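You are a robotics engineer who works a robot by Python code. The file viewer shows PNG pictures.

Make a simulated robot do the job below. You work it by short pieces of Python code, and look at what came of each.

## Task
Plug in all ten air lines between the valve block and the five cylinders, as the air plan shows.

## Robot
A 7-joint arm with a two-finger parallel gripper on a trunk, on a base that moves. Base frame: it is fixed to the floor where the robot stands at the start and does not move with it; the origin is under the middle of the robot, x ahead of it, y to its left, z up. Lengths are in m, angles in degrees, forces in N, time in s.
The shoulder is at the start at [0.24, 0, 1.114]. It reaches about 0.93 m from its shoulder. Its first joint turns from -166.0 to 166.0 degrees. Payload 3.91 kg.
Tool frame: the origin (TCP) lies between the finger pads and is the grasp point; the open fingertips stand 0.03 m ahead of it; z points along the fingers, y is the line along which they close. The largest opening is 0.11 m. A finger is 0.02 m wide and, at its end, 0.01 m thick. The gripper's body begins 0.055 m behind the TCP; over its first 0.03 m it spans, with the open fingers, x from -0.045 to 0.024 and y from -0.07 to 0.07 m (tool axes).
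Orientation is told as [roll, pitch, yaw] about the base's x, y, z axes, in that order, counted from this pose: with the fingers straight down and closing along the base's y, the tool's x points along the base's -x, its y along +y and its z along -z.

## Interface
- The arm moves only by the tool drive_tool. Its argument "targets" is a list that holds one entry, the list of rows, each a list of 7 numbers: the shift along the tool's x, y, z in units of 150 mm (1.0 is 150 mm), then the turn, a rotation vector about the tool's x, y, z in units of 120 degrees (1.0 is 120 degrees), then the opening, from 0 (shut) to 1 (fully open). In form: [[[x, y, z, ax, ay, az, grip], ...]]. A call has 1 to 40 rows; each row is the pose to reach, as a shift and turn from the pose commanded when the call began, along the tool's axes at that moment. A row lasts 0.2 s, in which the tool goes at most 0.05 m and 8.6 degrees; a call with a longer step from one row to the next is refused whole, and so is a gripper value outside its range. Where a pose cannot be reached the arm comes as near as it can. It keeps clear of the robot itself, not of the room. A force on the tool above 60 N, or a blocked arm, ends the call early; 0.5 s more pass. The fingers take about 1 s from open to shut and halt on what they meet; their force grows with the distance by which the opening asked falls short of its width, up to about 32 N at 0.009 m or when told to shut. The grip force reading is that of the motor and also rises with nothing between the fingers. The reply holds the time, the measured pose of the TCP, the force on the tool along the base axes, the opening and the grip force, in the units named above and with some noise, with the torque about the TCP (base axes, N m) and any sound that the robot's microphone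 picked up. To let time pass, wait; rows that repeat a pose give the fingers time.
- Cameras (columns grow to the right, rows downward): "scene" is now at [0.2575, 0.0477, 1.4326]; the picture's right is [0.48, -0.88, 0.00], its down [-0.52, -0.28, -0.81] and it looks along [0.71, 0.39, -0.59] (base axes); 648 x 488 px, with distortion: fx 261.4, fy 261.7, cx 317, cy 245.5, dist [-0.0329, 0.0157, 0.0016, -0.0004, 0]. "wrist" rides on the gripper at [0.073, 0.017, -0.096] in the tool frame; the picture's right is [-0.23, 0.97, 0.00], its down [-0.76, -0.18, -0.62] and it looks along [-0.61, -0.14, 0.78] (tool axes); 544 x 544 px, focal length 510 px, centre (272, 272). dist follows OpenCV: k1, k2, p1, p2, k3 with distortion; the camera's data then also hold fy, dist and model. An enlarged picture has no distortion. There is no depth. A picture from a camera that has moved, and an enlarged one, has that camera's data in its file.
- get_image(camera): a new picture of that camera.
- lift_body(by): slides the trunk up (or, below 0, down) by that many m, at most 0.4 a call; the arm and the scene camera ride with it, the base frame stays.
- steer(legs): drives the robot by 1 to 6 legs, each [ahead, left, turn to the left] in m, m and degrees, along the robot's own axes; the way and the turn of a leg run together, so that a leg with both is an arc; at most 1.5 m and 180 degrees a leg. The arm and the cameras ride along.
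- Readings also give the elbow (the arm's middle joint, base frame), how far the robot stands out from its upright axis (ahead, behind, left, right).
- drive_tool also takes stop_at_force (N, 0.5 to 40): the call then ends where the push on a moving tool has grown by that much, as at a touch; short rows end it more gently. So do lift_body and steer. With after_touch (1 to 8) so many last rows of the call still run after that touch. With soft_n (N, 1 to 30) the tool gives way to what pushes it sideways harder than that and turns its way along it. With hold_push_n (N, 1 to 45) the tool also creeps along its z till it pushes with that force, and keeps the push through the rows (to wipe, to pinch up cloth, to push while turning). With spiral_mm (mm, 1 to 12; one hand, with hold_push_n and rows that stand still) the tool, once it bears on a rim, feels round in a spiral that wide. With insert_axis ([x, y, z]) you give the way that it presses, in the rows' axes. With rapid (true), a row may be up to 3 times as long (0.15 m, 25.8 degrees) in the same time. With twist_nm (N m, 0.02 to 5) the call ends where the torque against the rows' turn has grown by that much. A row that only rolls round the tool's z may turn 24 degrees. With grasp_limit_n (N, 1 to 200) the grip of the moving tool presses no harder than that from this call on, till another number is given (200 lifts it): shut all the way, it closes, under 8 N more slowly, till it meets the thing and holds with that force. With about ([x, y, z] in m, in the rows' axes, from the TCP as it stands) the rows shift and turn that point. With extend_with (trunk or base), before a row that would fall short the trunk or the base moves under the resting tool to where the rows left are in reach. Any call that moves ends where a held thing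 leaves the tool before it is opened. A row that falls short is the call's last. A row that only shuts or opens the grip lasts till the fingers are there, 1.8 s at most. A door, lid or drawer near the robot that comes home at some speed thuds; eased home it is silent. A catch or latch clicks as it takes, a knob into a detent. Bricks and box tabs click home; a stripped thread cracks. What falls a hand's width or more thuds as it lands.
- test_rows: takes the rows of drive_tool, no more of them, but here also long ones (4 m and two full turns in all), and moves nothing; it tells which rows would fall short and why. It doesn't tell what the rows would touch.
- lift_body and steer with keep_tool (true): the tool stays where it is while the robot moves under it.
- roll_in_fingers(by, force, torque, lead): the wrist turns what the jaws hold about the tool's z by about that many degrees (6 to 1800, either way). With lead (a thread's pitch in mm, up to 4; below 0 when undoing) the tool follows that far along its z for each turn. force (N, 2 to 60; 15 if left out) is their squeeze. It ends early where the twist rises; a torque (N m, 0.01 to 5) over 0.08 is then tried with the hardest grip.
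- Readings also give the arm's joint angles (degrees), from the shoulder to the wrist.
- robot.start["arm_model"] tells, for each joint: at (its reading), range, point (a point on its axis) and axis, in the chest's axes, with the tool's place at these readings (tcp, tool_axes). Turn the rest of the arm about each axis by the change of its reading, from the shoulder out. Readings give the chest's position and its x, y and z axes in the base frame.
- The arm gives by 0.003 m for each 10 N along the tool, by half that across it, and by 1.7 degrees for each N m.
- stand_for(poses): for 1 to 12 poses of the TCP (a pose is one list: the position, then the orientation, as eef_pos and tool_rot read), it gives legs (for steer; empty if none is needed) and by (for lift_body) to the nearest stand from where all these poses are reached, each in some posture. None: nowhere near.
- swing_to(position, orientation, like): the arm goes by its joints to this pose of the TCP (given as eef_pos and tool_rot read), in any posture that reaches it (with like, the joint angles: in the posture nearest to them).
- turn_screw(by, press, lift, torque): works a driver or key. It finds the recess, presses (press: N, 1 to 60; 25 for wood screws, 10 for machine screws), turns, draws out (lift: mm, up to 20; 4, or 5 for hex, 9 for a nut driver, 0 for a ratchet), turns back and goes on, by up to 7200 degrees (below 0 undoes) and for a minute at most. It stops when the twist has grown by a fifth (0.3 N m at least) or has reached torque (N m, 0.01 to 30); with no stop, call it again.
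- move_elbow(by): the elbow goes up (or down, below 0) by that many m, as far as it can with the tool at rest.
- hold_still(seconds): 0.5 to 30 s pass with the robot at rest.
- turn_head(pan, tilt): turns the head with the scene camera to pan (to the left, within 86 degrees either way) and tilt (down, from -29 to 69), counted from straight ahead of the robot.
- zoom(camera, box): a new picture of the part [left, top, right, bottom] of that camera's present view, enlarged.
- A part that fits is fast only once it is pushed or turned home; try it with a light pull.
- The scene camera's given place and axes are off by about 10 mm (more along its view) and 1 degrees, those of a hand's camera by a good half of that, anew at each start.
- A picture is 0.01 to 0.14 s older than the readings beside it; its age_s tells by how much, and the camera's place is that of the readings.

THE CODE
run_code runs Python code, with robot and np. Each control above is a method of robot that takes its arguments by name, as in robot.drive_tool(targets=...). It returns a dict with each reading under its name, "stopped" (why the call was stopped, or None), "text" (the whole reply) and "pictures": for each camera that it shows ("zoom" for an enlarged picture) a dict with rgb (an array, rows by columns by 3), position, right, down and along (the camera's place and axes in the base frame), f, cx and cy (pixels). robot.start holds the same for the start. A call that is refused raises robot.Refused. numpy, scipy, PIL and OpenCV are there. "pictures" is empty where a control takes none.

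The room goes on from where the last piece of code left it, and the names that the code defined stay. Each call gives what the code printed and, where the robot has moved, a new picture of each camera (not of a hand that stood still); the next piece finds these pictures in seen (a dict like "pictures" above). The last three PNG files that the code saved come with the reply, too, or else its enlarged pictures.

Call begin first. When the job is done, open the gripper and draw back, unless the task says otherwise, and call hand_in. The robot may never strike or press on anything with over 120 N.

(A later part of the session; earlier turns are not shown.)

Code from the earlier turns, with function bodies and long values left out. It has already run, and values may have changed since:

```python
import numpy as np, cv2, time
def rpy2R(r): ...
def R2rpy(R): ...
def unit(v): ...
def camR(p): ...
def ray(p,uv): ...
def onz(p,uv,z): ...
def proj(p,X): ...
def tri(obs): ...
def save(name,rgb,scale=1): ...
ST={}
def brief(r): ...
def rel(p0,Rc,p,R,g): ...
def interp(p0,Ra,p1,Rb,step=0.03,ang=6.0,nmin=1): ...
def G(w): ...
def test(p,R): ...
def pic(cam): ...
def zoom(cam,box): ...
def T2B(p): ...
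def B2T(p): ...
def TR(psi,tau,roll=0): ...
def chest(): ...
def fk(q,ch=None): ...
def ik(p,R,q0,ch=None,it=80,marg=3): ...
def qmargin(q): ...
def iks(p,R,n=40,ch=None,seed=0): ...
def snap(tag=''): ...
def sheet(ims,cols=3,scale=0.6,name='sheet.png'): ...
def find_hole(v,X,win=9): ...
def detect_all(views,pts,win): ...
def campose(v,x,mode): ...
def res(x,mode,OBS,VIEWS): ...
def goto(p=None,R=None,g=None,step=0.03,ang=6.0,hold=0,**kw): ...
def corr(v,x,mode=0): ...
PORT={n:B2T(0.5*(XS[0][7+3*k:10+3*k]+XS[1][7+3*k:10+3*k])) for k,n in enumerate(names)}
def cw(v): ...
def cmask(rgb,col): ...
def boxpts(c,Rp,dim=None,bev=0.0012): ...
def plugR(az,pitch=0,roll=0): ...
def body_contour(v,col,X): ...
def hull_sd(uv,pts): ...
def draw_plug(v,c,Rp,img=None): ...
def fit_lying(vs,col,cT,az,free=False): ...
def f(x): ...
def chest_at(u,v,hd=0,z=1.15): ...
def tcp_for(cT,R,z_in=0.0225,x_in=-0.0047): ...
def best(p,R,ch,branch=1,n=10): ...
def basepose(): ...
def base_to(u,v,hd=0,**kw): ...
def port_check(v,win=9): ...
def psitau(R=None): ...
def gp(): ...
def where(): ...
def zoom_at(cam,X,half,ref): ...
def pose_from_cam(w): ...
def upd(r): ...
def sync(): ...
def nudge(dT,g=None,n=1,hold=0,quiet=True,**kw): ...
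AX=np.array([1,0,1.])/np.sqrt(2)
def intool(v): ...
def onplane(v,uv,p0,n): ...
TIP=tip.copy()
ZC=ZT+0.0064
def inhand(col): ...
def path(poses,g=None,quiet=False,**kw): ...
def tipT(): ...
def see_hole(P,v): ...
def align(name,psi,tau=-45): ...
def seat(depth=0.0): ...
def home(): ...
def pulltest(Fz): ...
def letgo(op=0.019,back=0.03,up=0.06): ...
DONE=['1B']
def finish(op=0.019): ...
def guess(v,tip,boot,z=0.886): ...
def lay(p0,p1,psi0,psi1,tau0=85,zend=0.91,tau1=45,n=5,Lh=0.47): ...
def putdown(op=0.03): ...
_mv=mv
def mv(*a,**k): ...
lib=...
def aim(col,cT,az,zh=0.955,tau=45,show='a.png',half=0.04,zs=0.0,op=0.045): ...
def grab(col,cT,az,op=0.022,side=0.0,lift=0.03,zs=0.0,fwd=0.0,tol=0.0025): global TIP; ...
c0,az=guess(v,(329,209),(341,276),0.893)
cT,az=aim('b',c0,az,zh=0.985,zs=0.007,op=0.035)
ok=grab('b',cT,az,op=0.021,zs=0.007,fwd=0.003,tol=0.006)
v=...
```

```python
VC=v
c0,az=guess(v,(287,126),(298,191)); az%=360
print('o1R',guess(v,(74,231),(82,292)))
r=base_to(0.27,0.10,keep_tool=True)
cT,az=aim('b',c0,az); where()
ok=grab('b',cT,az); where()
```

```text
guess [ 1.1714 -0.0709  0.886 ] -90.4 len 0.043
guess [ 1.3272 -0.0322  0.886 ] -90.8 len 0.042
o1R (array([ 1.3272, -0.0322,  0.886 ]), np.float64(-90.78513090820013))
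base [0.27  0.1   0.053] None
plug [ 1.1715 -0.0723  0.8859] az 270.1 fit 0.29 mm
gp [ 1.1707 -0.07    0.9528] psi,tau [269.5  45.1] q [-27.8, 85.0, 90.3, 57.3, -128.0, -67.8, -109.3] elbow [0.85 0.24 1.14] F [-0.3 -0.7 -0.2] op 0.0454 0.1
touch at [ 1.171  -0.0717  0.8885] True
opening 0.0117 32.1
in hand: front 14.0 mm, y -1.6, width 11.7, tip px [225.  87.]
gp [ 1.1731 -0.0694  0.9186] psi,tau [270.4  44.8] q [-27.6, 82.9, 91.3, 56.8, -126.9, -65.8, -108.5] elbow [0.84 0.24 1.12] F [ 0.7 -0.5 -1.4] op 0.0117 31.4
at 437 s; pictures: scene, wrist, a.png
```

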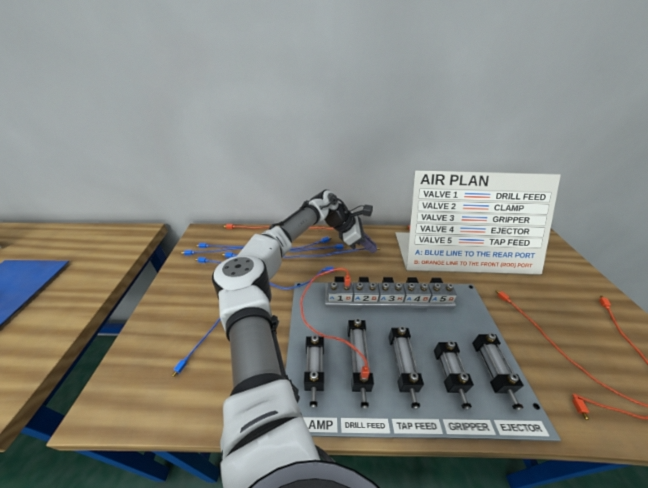

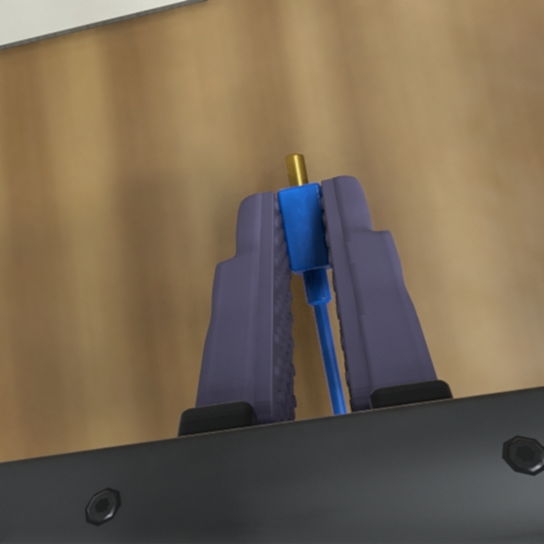

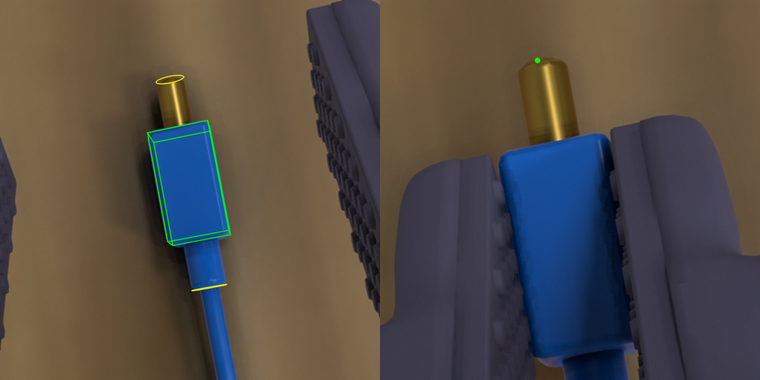

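```python
TIP[1]=-0.001
mv([1.12,0.0,1.05],260,35); mv([1.0,0.07,1.09],220,0); where()
r=base_to(0.15,0.0,keep_tool=True)
P=PORT['1A']
mv(P+[-0.03,0,0.09],180,-45,pt=TIP); where()
mv(P+[-0.025,0,0.025],180,-45,pt=TIP); mv(P+[0,0,0.02],180,-45,pt=TIP,step=0.01); where()
align('1A',180)
```

```text
gp [1.0001 0.0725 1.0915] psi,tau [219.4  -0.3] q [-49.9, 111.1, 83.8, 100.7, -111.7, -92.0, -91.8] elbow [0.75 0.34 1.3 ] F [0.2 0.6 0.3] op 0.0117 31.9
base [0.153 0.001 0.017] None
gp [0.9598 0.0623 1.067 ] psi,tau [180.2 -44.9] q [-70.8, 103.5, 87.3, 122.0, -63.5, -59.9, -63.7] elbow [0.54 0.32 1.25] F [-0.1  0.  -0.4] op 0.0117 31.7
gp [0.9925 0.0641 0.9971] psi,tau [180.2 -45.3] q [-66.2, 97.1, 95.5, 117.0, -53.0, -56.7, -65.6] elbow [0.57 0.31 1.21] F [-0.2  0.1  0.2] op 0.0117 31.9
1A hole-P [-0.0001  0.0451 -0.4338] score 0.47 hole-tip [ 0.448  -1.6168 -9.5326]
at 452 s; pictures: scene, wrist, a.png
```

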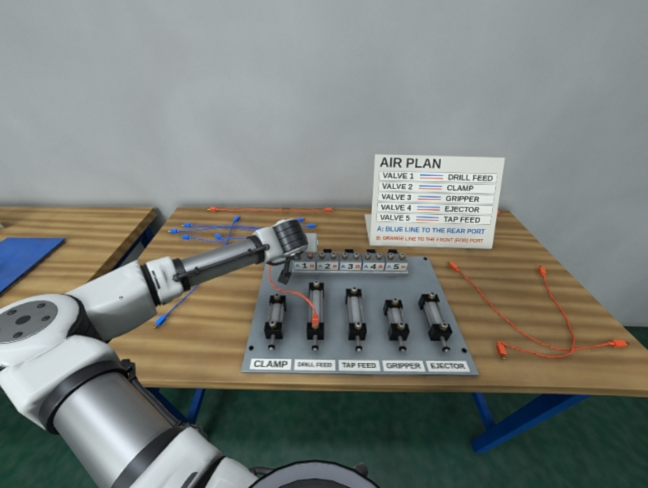

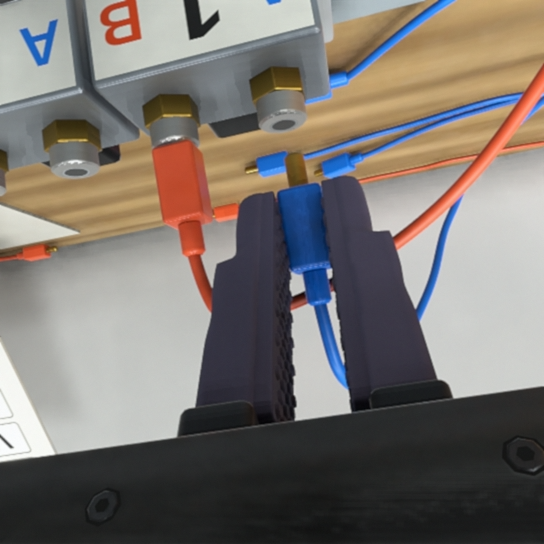

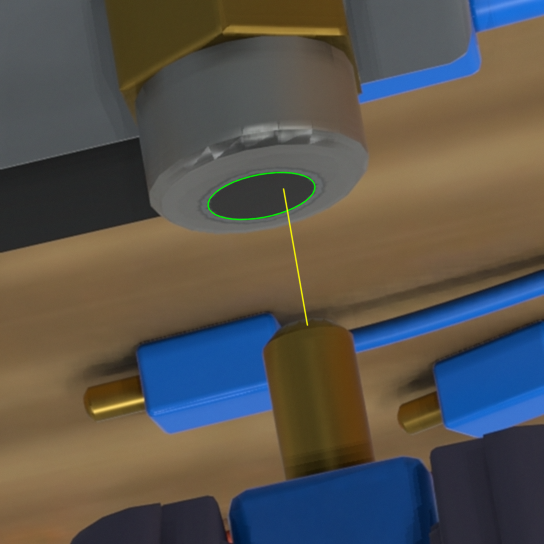

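```python
finish(op=0.018)
```

```text
first stop [ 0.3199 -0.6405 -6.8604] True [0.2 0.5 0.6]
   heard: snap
pushed [  0.0144  -0.4378 -11.4129] [-1.1  1.1  9.5] False
pull -4.8 N, rose 1.0 mm
done ['1B', 'Df', '1A']
at 464 s; pictures: scene, wrist, a.png
```

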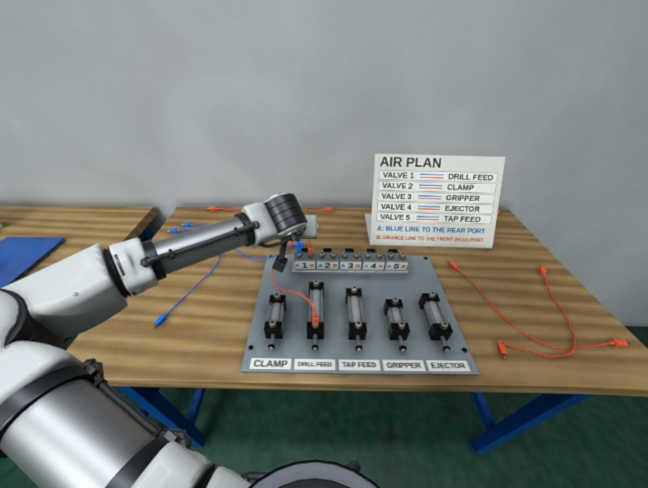

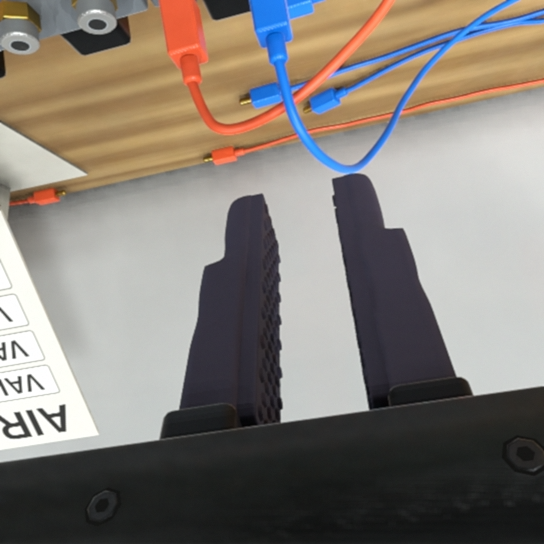

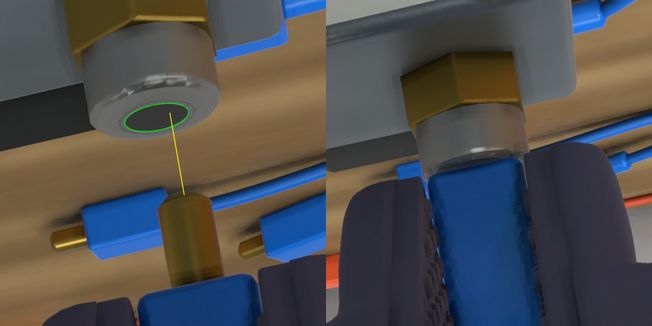

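```python
mv([0.98,0.10,1.14],170,-10); 
r=base_to(0.27,0.12,keep_tool=True)
mv([1.12,0.33,1.10],90,40,g=G(0.08)); where(); v=sync(); save('a.png',v['rgb'],1.4)
```

```text
base [ 0.272  0.119 -0.101] None
gp [1.1211 0.3299 1.098 ] psi,tau [89.8 39.9] q [-42.2, 112.4, 102.1, 71.9, -78.8, -103.6, 66.9] elbow [0.78 0.32 1.29] F [1.2 0.5 0.1] op 0.0799 0.1
at 473 s; pictures: scene, wrist, a.png
```

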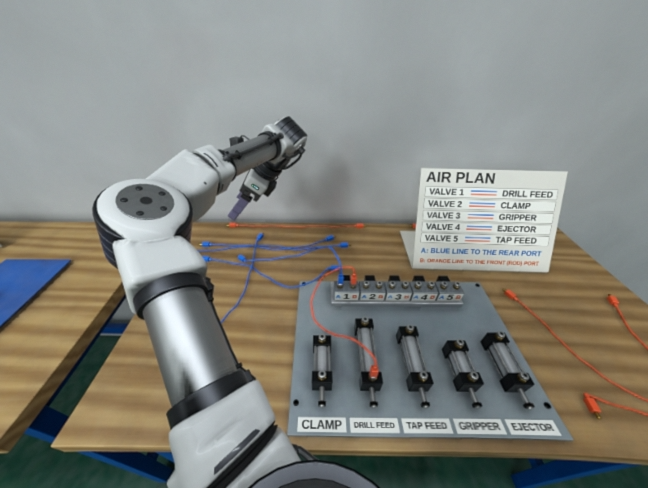

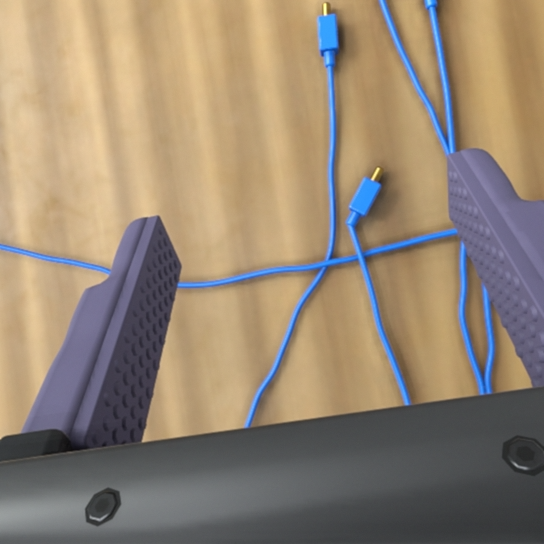

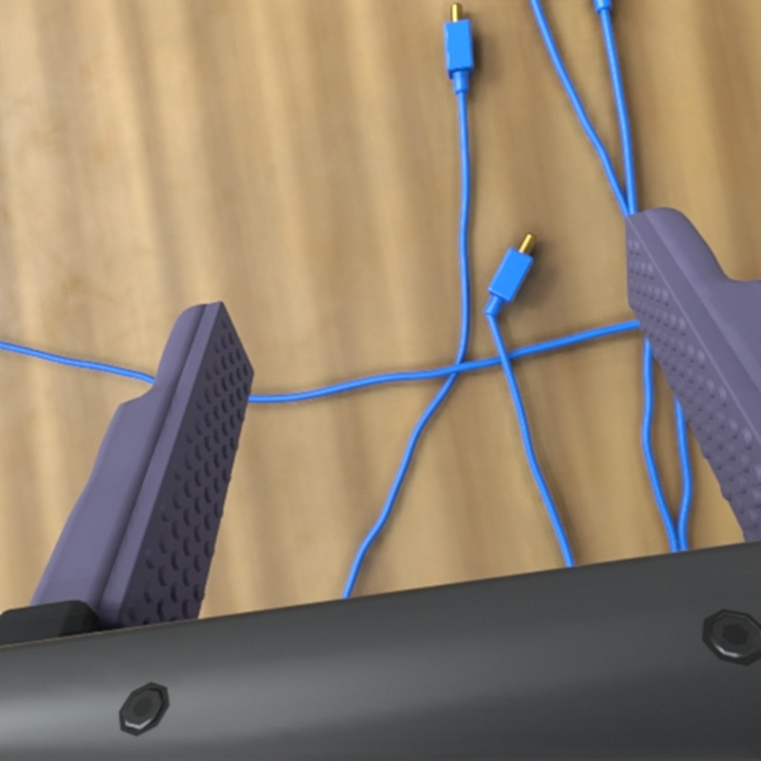

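```python
c0,az=guess(v,(379,168),(350,223)); print('b4L',guess(v,(326,3),(330,66)))
mv([c0[0],c0[1],1.03],az,45)
cT,az=aim('b',c0,az); where()
ok=grab('b',cT,az); TIP[1]=-0.001; where()
```

```text
guess [1.1501 0.3677 0.886 ] 51.8 len 0.043
guess [1.146  0.4839 0.886 ] 83.1 len 0.044
b4L (array([1.146 , 0.4839, 0.886 ]), np.float64(83.13881598868397))
plug [1.1504 0.3692 0.8859] az 51.6 fit 0.34 mm
gp [1.1515 0.3697 0.9561] psi,tau [52.5 45.1] q [-56.3, 100.4, 106.4, 90.9, -53.6, -74.4, 82.3] elbow [0.74 0.4  1.21] F [-0.6  0.2 -0.4] op 0.0449 0.0
touch at [1.1484 0.3686 0.8886] True
opening 0.0119 31.8
in hand: front 11.2 mm, y -1.0, width 10.8, tip px [237. 118.]
gp [1.1482 0.3683 0.9191] psi,tau [51.2 44.7] q [-56.2, 97.6, 108.8, 90.6, -50.5, -72.2, 81.1] elbow [0.74 0.4  1.2 ] F [ 0.2  0.4 -0.6] op 0.0119 32.1
at 484 s; pictures: scene, wrist, a.png
```

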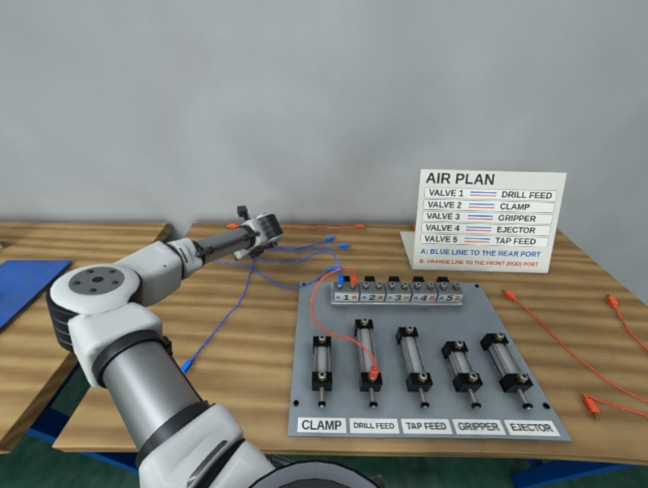

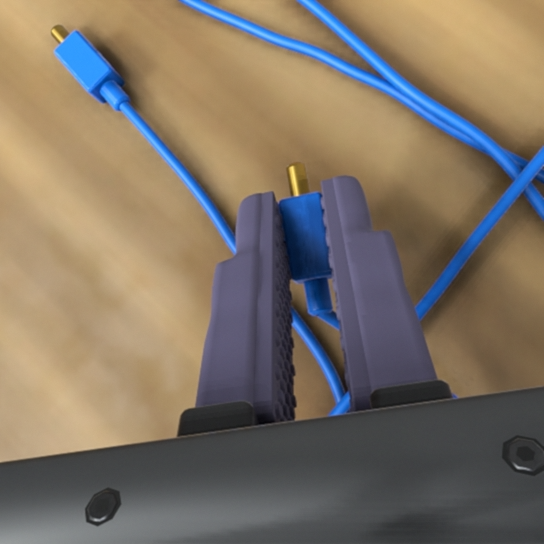

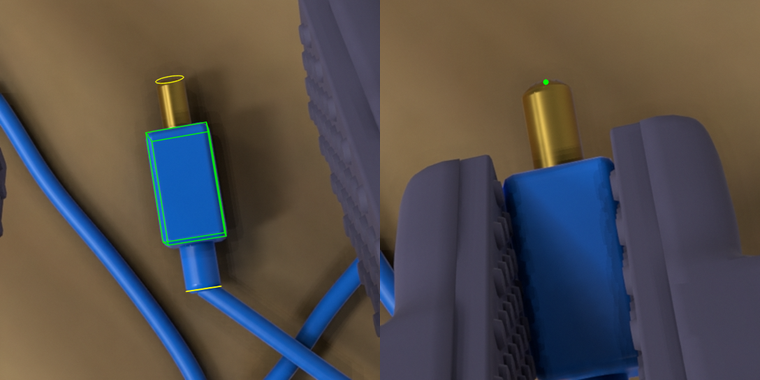

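```python
mv([1.08,0.32,1.0],80,30); mv([0.97,0.25,1.05],130,0); where()
r=base_to(0.15,-0.03,keep_tool=True)
mv([0.90,0.14,1.07],190,-30); where()
P=PORT['Dr']; mv(P+[0,0.02,0.07],250,-45,pt=TIP); where()
mv(P+[0,0,0.025],250,-45,pt=TIP); where()
align('Dr',250)
```

```text
gp [0.9686 0.2517 1.0515] psi,tau [129.9  -0.2] q [-71.1, 101.4, 80.2, 105.8, -103.8, -96.0, 13.7] elbow [0.66 0.44 1.23] F [ 0.8  0.2 -0.8] op 0.0119 31.8
base [ 0.151 -0.029 -0.273] None
gp [0.8967 0.1385 1.0701] psi,tau [189.8 -30.1] q [-81.3, 97.6, 78.3, 118.1, -79.8, -76.6, -49.8] elbow [0.48 0.31 1.22] F [ 0.6 -0.4  0.2] op 0.0119 32.1
gp [0.8872 0.0291 1.038 ] psi,tau [249.9 -45.2] q [-44.5, 109.1, 97.1, 113.8, -73.8, -109.4, -134.8] elbow [0.66 0.18 1.27] F [ 0.1  0.2 -0.2] op 0.0119 31.5
gp [0.8872 0.0087 0.9901] psi,tau [250.  -44.9] q [-39.5, 108.5, 104.4, 113.1, -73.7, -105.2, -140.5] elbow [0.68 0.16 1.27] F [-0.3 -0.2 -0.5] op 0.0119 32.2
Dr hole-P [ 1.213  -0.443  -1.2822] score 0.49 hole-tip [ 1.1844 -0.4454 -9.1263]
at 500 s; pictures: scene, wrist, a.png
```

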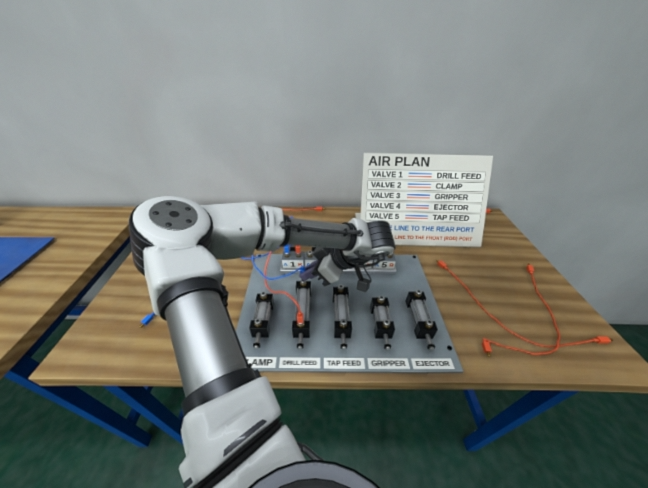

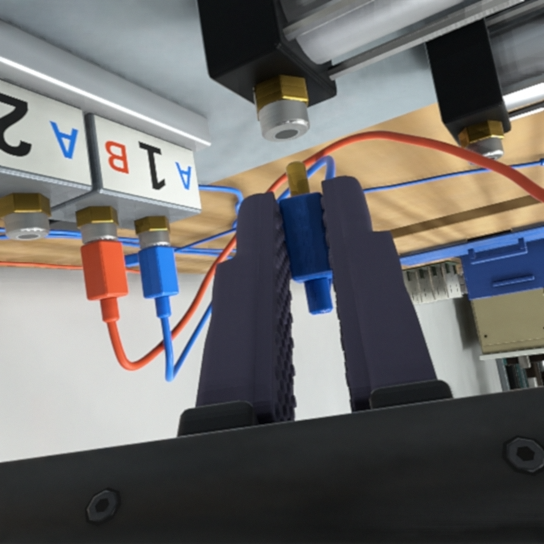

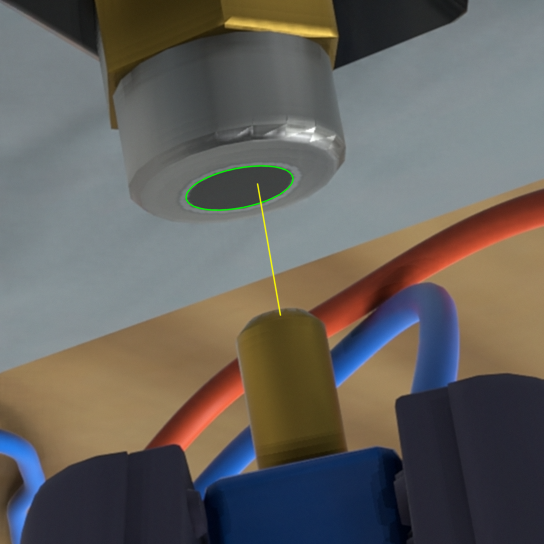

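```python
ok=finish()
if ok:
    mv([0.88,-0.02,1.14],240,-15); mv([0.9,0.1,1.16],150,10); mv([0.95,0.12,1.14],20,35,g=1.0); v=sync(); save('b.png',v['rgb'],1.3)
```

```text
first stop [-0.7811 -0.2158 -3.7353] True [ 1.1  0.4 -1. ]
!! on the rim
at 503 s; pictures: scene, wrist, a.png
```

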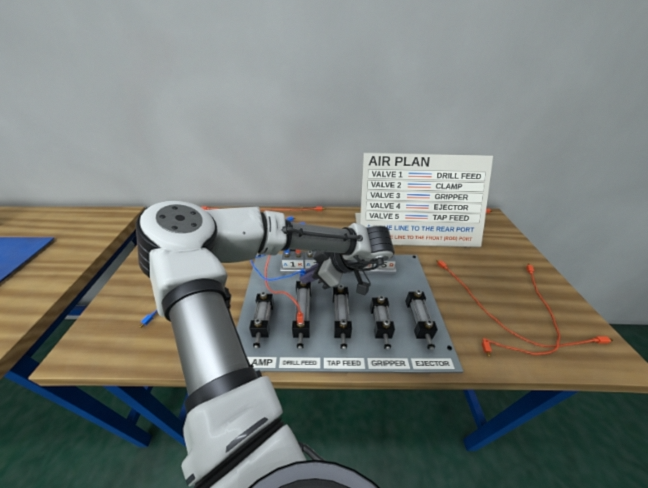

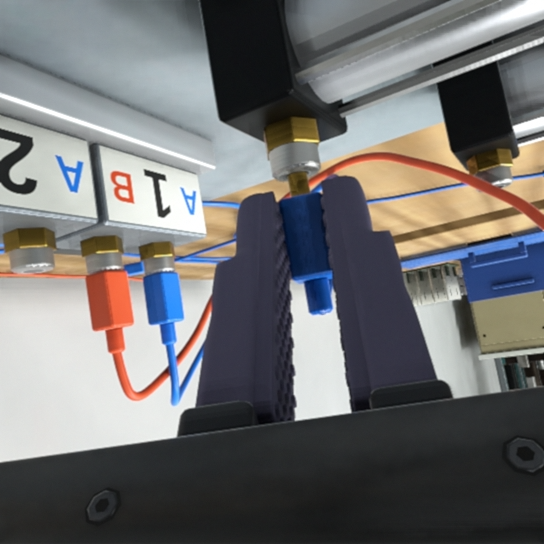

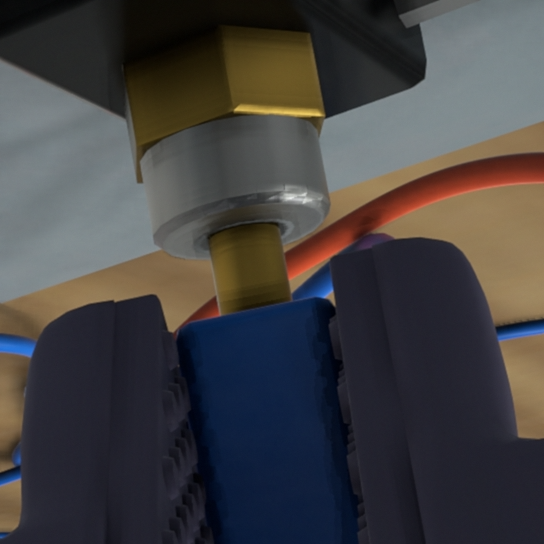

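```python
def finish(op=0.019,skip=False):
    if not skip:
        dep=seat()
        if dep<0.0028:
            print('!! on the rim'); save('a.png',zoom('wrist',[230,110,380,260])['rgb']); return False
    sn,Fz=home()
    if not sn:
        print('!! no snap'); save('a.png',zoom('wrist',[230,110,380,260])['rgb']); return False
    ok=pulltest(Fz); sheet([ST['holeimg'],ST['seatimg']],cols=2,scale=0.6,name='a.png')
    if ok: letgo(op); DONE.append(ST['port']); print('done',DONE)
    return ok
ok=finish(skip=True)
if ok:
    mv([0.88,-0.02,1.14],240,-15); mv([0.9,0.1,1.16],150,10); mv([0.95,0.14,1.16],20,35,g=1.0); v=sync(); save('b.png',v['rgb'],1.3)
```

```text
heard: snap
pushed [ -0.9506   0.0374 -10.952 ] [-2.5  3.1 12.4] False
pull -2.9 N, rose 1.3 mm
done ['1B', 'Df', '1A', 'Dr']
at 521 s; pictures: scene, wrist, a.png, b.png
```

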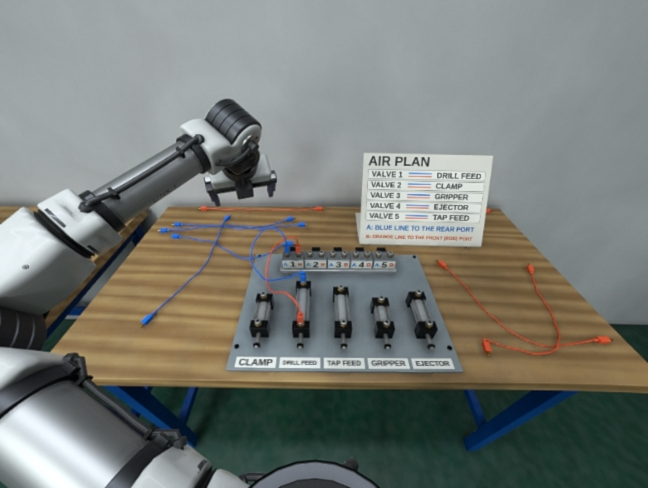

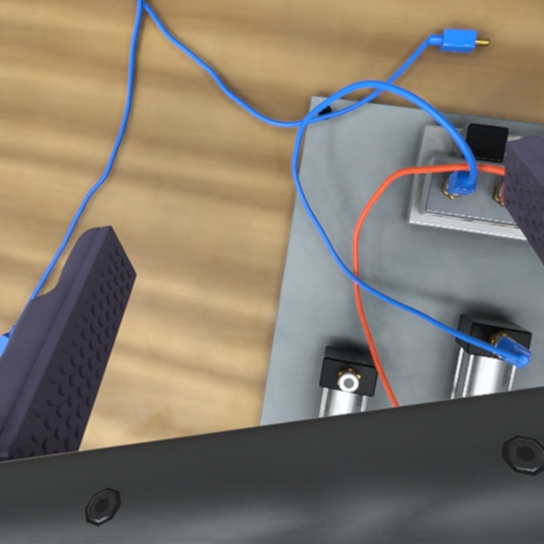

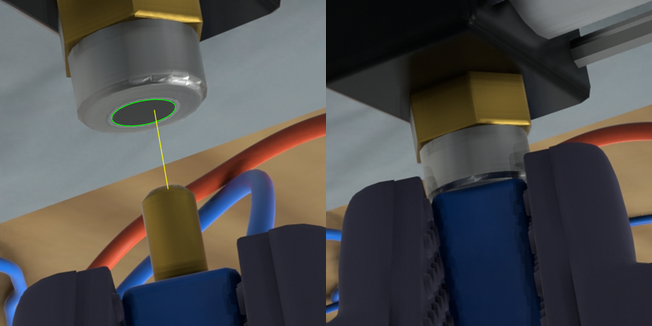

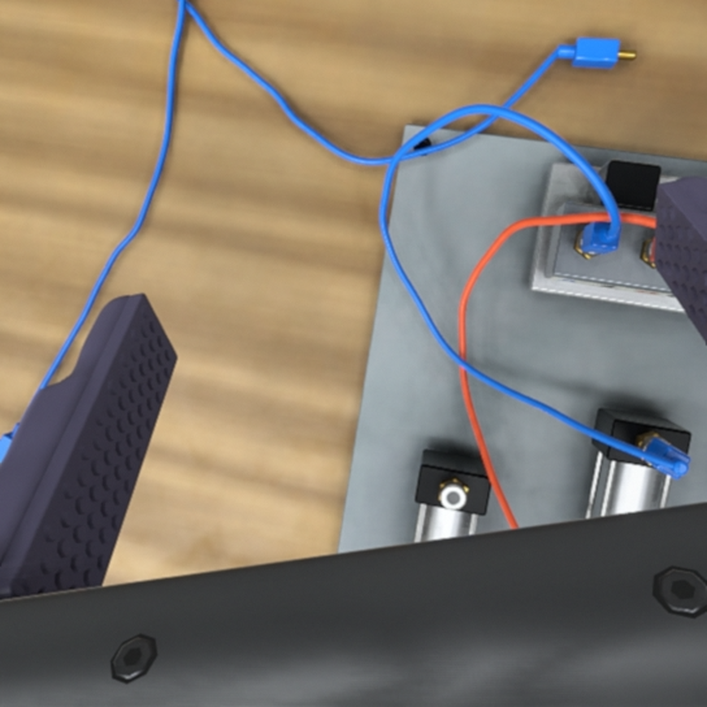

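```python
r=base_to(0.27,0.22)
mv([1.22,0.31,1.04],0,42,g=G(0.08)); where(); v=sync(); VD=v
```

```text
base [ 0.27   0.217 -0.273] None
gp [1.2206 0.3096 1.0371] psi,tau [ 0.3 42. ] q [-53.3, 91.5, 84.5, 87.2, -65.7, -61.6, 140.1] elbow [0.75 0.48 1.17] F [-0.  -0.9  0.7] op 0.0802 0.0
at 526 s; pictures: scene, wrist
```

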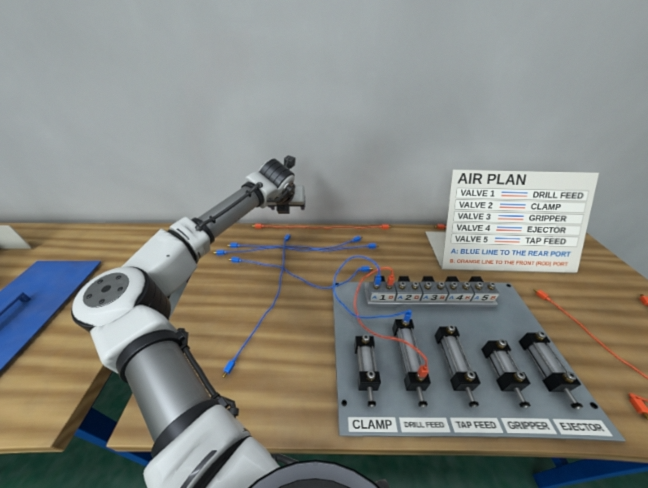

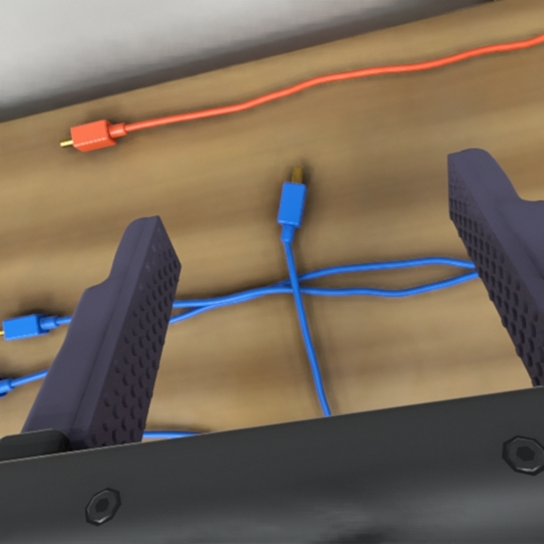

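```python
b0F=guess(v,(298,168),(286,241)); o1L=guess(v,(61,144),(126,128)); 
mv([1.0,0.36,1.12],60,15); r=base_to(0.20,0.12,keep_tool=True); mv([0.88,0.42,1.10],160,15); mv([0.80,0.42,1.04],175,40); where(); v=sync()
```

```text
guess [1.2588 0.3254 0.886 ] -19.2 len 0.044
guess [1.3265 0.4423 0.886 ] 90.7 len 0.045
base [ 0.201  0.121 -0.279] None
gp [0.802  0.4205 1.0399] psi,tau [174.9  40. ] q [-68.9, 113.5, 109.3, 83.1, -117.9, -115.4, -2.0] elbow [0.59 0.41 1.29] F [ 0.4 -0.3 -0.2] op 0.0802 0.0
at 538 s; pictures: scene, wrist
```

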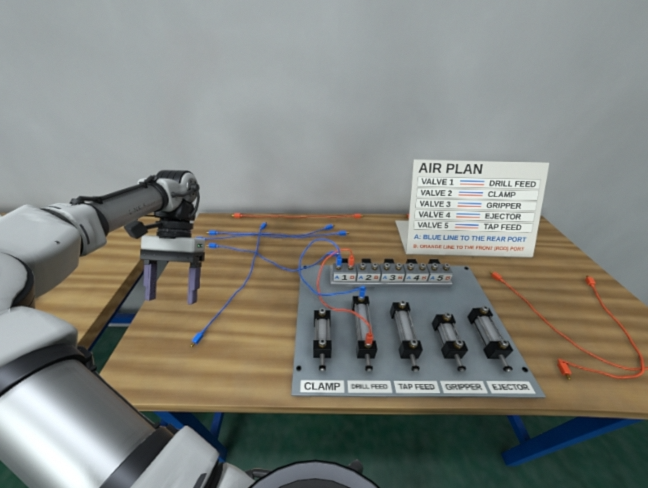

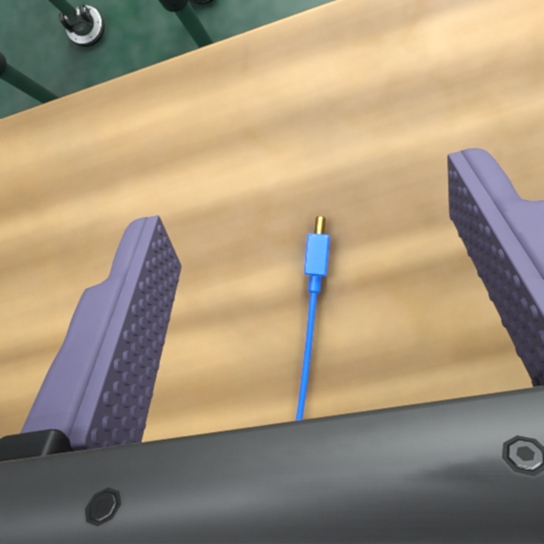

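```python
c0,az=guess(v,(321,217),(314,292)); az%=360
mv([c0[0],c0[1],0.99],az,42)
cT,az=aim('b',c0,az,zh=0.945); where()
if ST['err'][0]<0.005 and ST['err'][1]<1.5:
    ok=grab('b',cT,az); TIP[1]=-0.001; where()
```

```text
guess [0.8015 0.4139 0.886 ] 159.3 len 0.044
plug [0.7999 0.4147 0.8859] az 159.2 fit 0.29 mm
gp [0.802  0.4162 0.9461] psi,tau [159.   45.2] q [-64.2, 106.6, 116.1, 88.6, -105.4, -110.5, 4.1] elbow [0.62 0.42 1.25] F [ 0.1 -0.7  0.3] op 0.0451 0.1
touch at [0.8012 0.4152 0.8879] True
opening 0.0115 31.9
in hand: front 12.6 mm, y -1.3, width 12.4, tip px [231. 102.]
gp [0.8007 0.4147 0.9166] psi,tau [159.4  44.7] q [-62.4, 106.8, 120.5, 88.0, -106.9, -106.1, 4.2] elbow [0.63 0.41 1.24] F [-0.5  0.9  0.2] op 0.0115 32.0
at 548 s; pictures: scene, wrist, a.png
```

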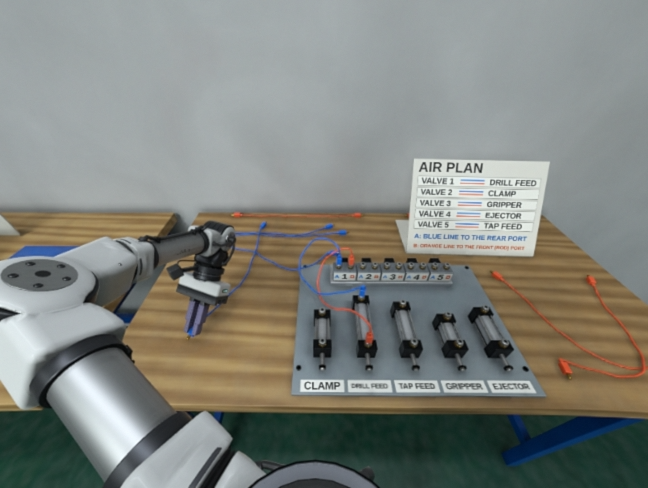

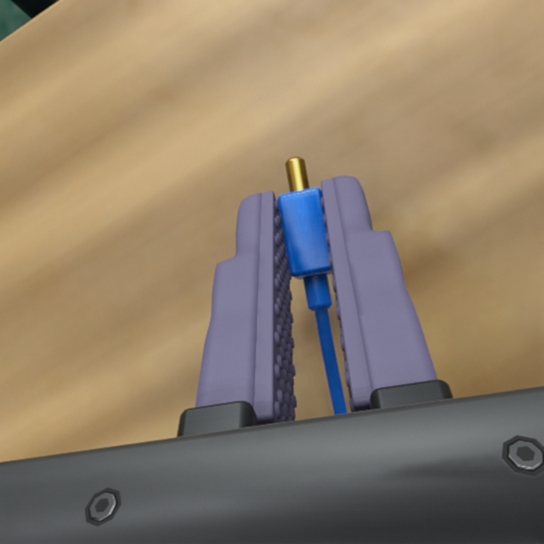

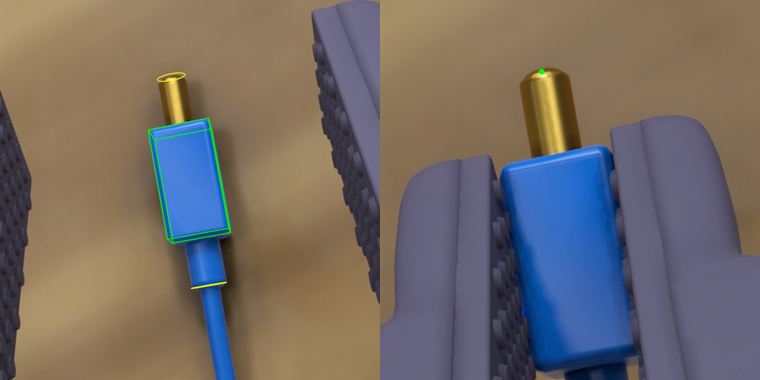

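```python
mv([0.85,0.38,1.02],165,30); mv([0.97,0.25,1.10],190,10); where()
r=base_to(0.24,-0.03,keep_tool=True)
mv([1.03,0.08,1.12],235,-15); mv([0.97,-0.05,1.10],260,-30); r=mv([0.95,-0.09,1.09],265,-35); where()
P=PORT['2A']; mv(P+[0,-0.02,0.05],265,-45,pt=TIP); mv(P+[0,0,0.022],265,-45,pt=TIP); where()
align('2A',265)
```

```text
gp [0.9707 0.2508 1.0989] psi,tau [190.1   9.8] q [-54.4, 114.5, 94.6, 77.2, -120.5, -99.4, -33.0] elbow [0.66 0.36 1.3 ] F [0.1 0.7 0.5] op 0.0115 32.5
base [ 0.24  -0.028 -0.279] None
gp [ 0.95   -0.0887  1.0899] psi,tau [265.3 -34.9] q [-29.8, 116.2, 94.0, 101.1, -99.6, -113.1, -151.9] elbow [0.78 0.1  1.31] F [ 0.4 -0.4  0. ] op 0.0115 32.3
gp [ 0.9897 -0.0075  0.9991] psi,tau [264.9 -45.1] q [-31.4, 110.4, 107.7, 100.5, -84.7, -108.7, -148.3] elbow [0.79 0.12 1.27] F [-0.3 -0.2  0. ] op 0.0115 31.7
2A hole-P [ 1.0401 -0.0909 -1.1017] score 0.82 hole-tip [ -0.2441   1.1094 -10.2199]
at 565 s; pictures: scene, wrist, a.png
```

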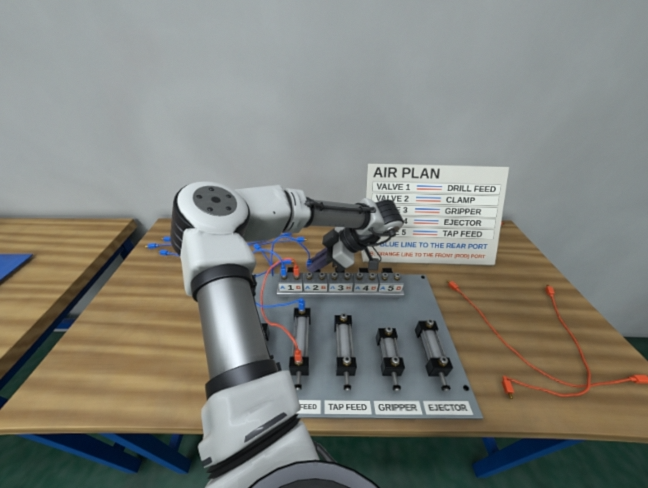

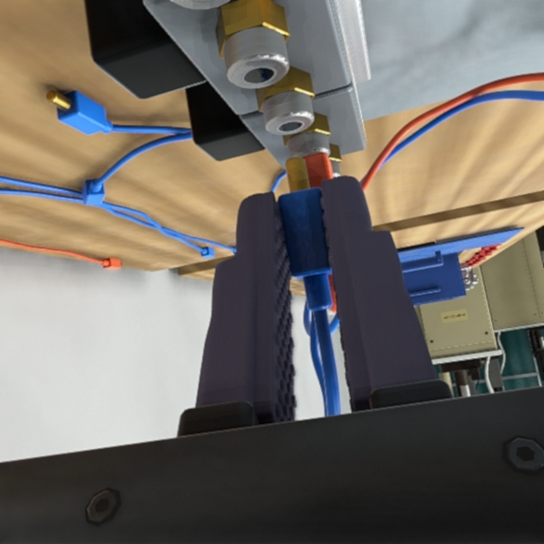

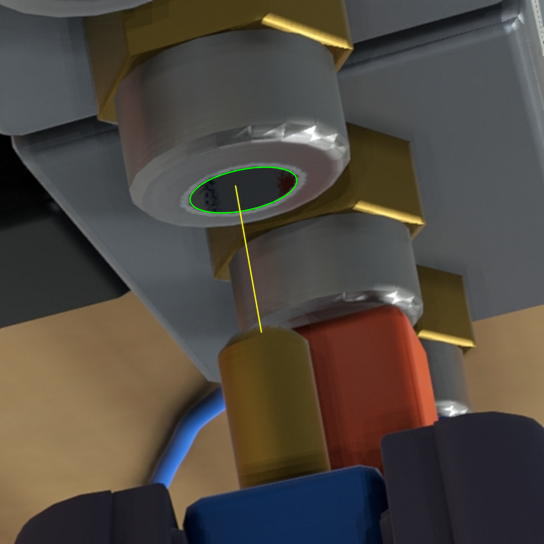

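```python
ok=finish()
if ok:
    mv([0.99,-0.02,1.15],250,-15); mv([1.05,0.12,1.16],140,10); mv([1.13,0.17,1.12],40,40,g=G(0.09)); v=sync(); where(); save('b.png',v['rgb'],1.3)
```

```text
first stop [-1.4529  1.0271 -6.1242] True [0.2 0.5 0.4]
   heard: snap
pushed [ -1.0928   0.6798 -11.4236] [-0.1 -1.4 17.4] False
pull -5.3 N, rose 0.2 mm
done ['1B', 'Df', '1A', 'Dr', '2A']
gp [1.1299 0.1718 1.1199] psi,tau [40.3 40.4] q [-57.8, 106.9, 86.9, 88.8, -68.3, -80.9, 105.4] elbow [0.7  0.24 1.27] F [0.1 0.1 0.3] op 0.0903 0.0
at 586 s; pictures: scene, wrist, a.png, b.png
```

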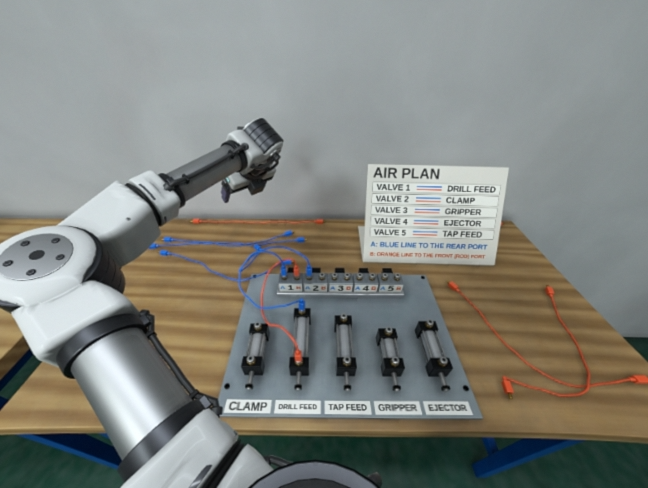

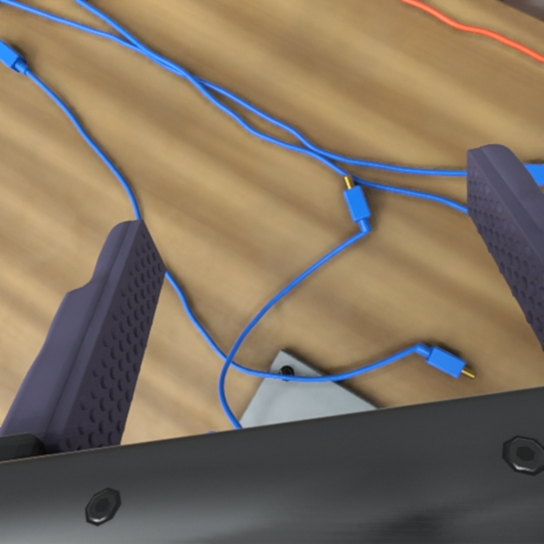

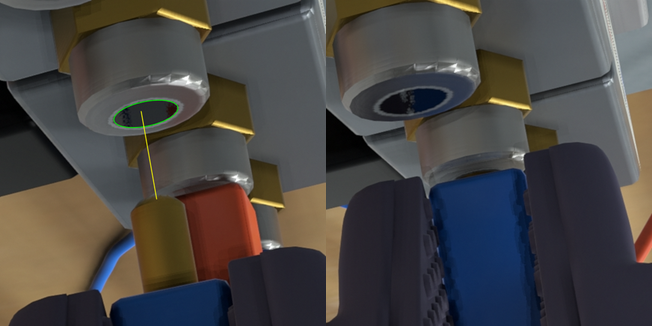

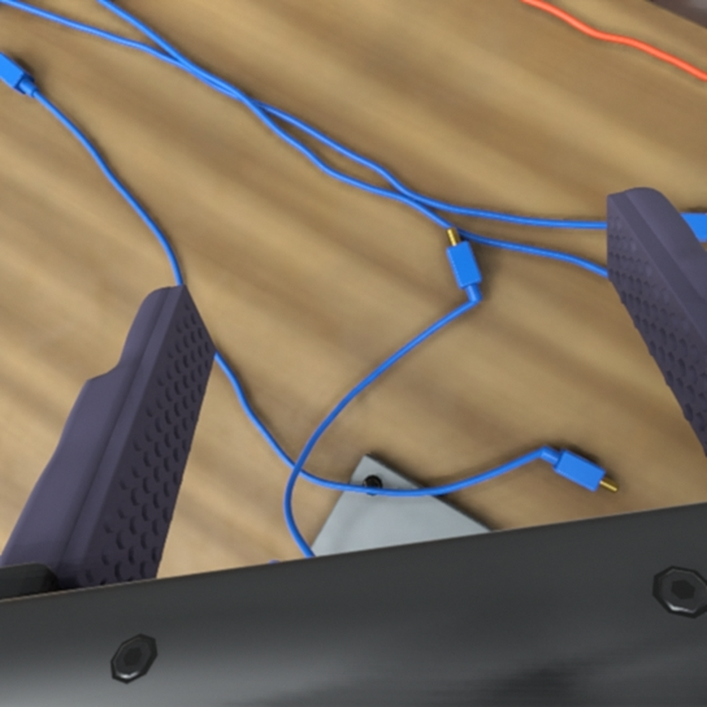

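```python
c0,az=guess(v,(347,177),(367,232)); b4R=guess(v,(474,376),(419,348))
r=base_to(0.26,0.05,keep_tool=True)
mv([c0[0],c0[1],1.03],az,45)
cT,az=aim('b',c0,az,zh=0.97); where()
```

```text
guess [1.1747 0.1773 0.886 ] 49.5 len 0.043
guess [1.1072 0.0655 0.886 ] -86.7 len 0.042
base [ 0.26   0.05  -0.284] None
plug [1.1763 0.1791 0.8859] az 49.2 fit 0.28 mm
gp [1.1756 0.1755 0.9703] psi,tau [49.9 45. ] q [-43.2, 97.5, 101.8, 86.9, -53.0, -83.5, 80.4] elbow [0.78 0.27 1.2 ] F [ 0.5 -0.  -0.2] op 0.0446 0.0
at 591 s; pictures: scene, wrist, a.png
```

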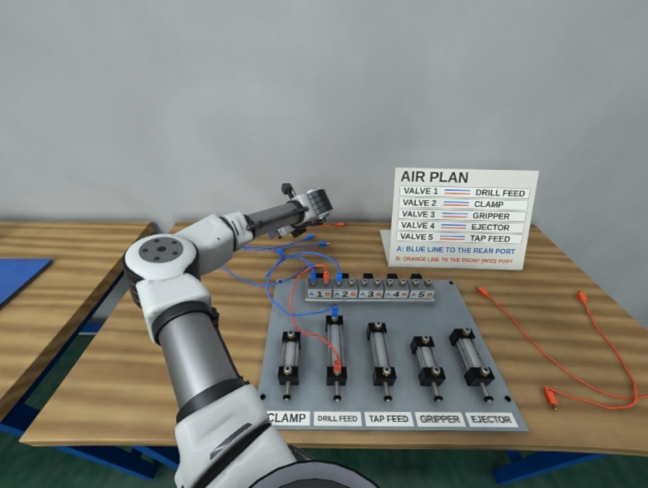

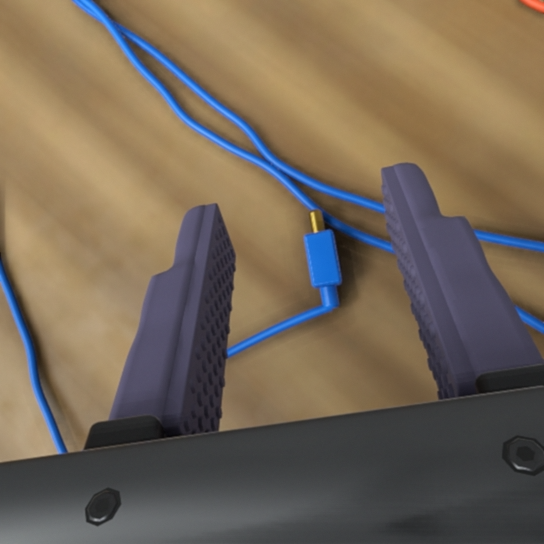

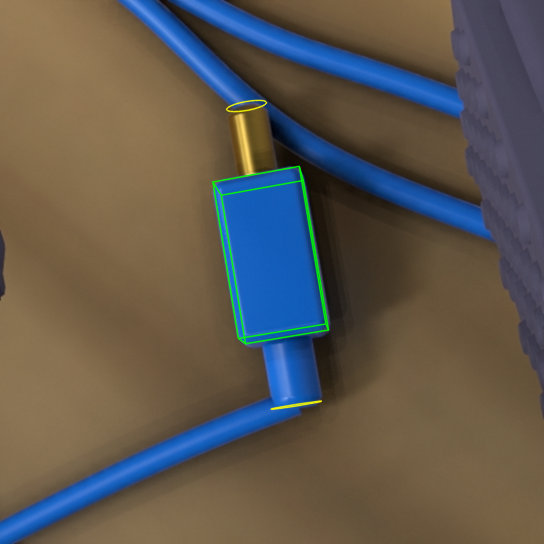

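```python
ok=grab('b',cT,az,op=0.021,fwd=-0.0005); TIP[1]=-0.001; where()
if ok:
    save('b.png',ST['handimg'],0.6)
    mv([1.15,0.17,1.05],55,40); mv([1.05,0.16,1.20],90,25); mv([0.93,0.12,1.22],130,5); where()
    r=base_to(0.08,0.05,keep_tool=True)
    P=PORT['Cr']; mv(P+[0,0,0.12],165,-35,pt=TIP); mv(P+[0,0,0.025],165,-45,pt=TIP); where()
    align('Cr',165)
```

```text
touch at [1.1759 0.1787 0.8878] True
opening 0.012 31.9
in hand: front 13.7 mm, y -0.9, width 11.9, tip px [234.  89.]
gp [1.1761 0.1773 0.9185] psi,tau [49.1 44.7] q [-42.8, 92.5, 104.1, 85.6, -48.3, -81.3, 79.3] elbow [0.79 0.27 1.17] F [0.3 0.1 0.3] op 0.012 31.8
gp [0.9306 0.1184 1.219 ] psi,tau [130.1   5.3] q [-64.5, 119.2, 70.3, 96.8, -121.3, -108.8, 8.4] elbow [0.66 0.31 1.35] F [ 0.9  0.3 -0.4] op 0.012 32.1
base [ 0.079  0.051 -0.279] None
gp [0.8439 0.111  0.994 ] psi,tau [165.2 -44.7] q [-80.0, 89.4, 89.7, 127.9, -61.1, -54.7, -42.4] elbow [0.42 0.4  1.15] F [-0.2  0.3 -0.2] op 0.012 32.5
Cr hole-P [-0.0223 -0.0816 -0.5413] score 0.68 hole-tip [ -0.6067  -0.7193 -12.0572]
at 615 s; pictures: scene, wrist, b.png, a.png
```

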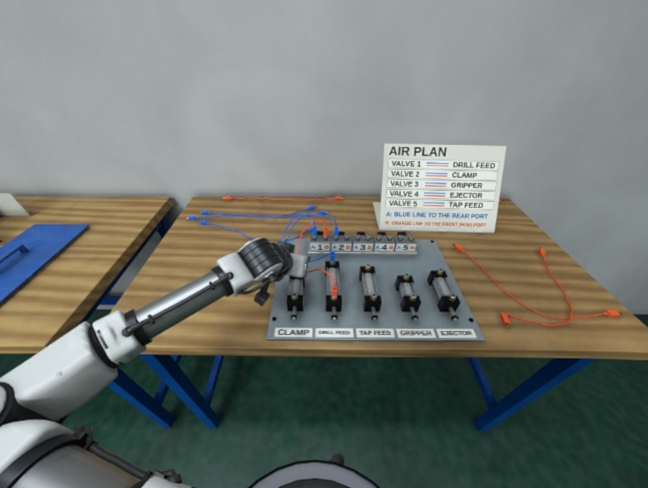

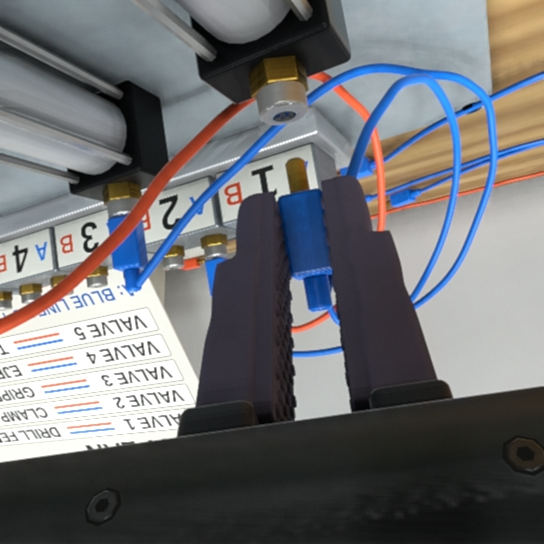

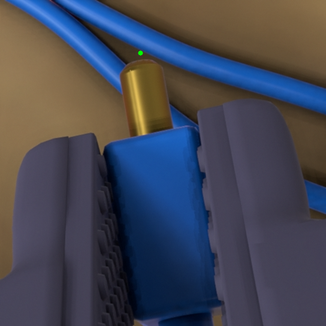

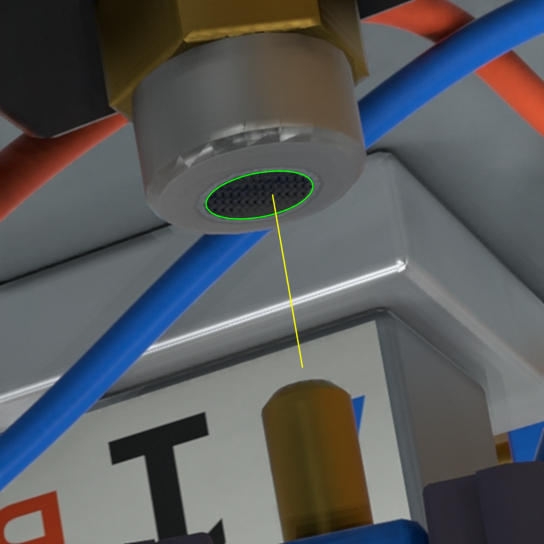

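```python
TIP=TIP-0.0011*AX
align('Cr',165)
ok=finish()
if ok:
    mv([0.83,0.12,1.15],160,-10); mv([0.88,0.12,1.17],90,15); mv([0.96,0.10,1.18],20,35,g=1.0); v=sync(); where(); save('b.png',v['rgb'],1.3)
```

```text
Cr hole-P [-0.1769 -0.6689 -1.0019] score 0.52 hole-tip [-1.0888 -1.1688 -9.7726]
first stop [-1.8434  0.5799 -1.0731] True [0.1 0.2 0.6]
!! on the rim
at 617 s; pictures: scene, wrist, a.png
```

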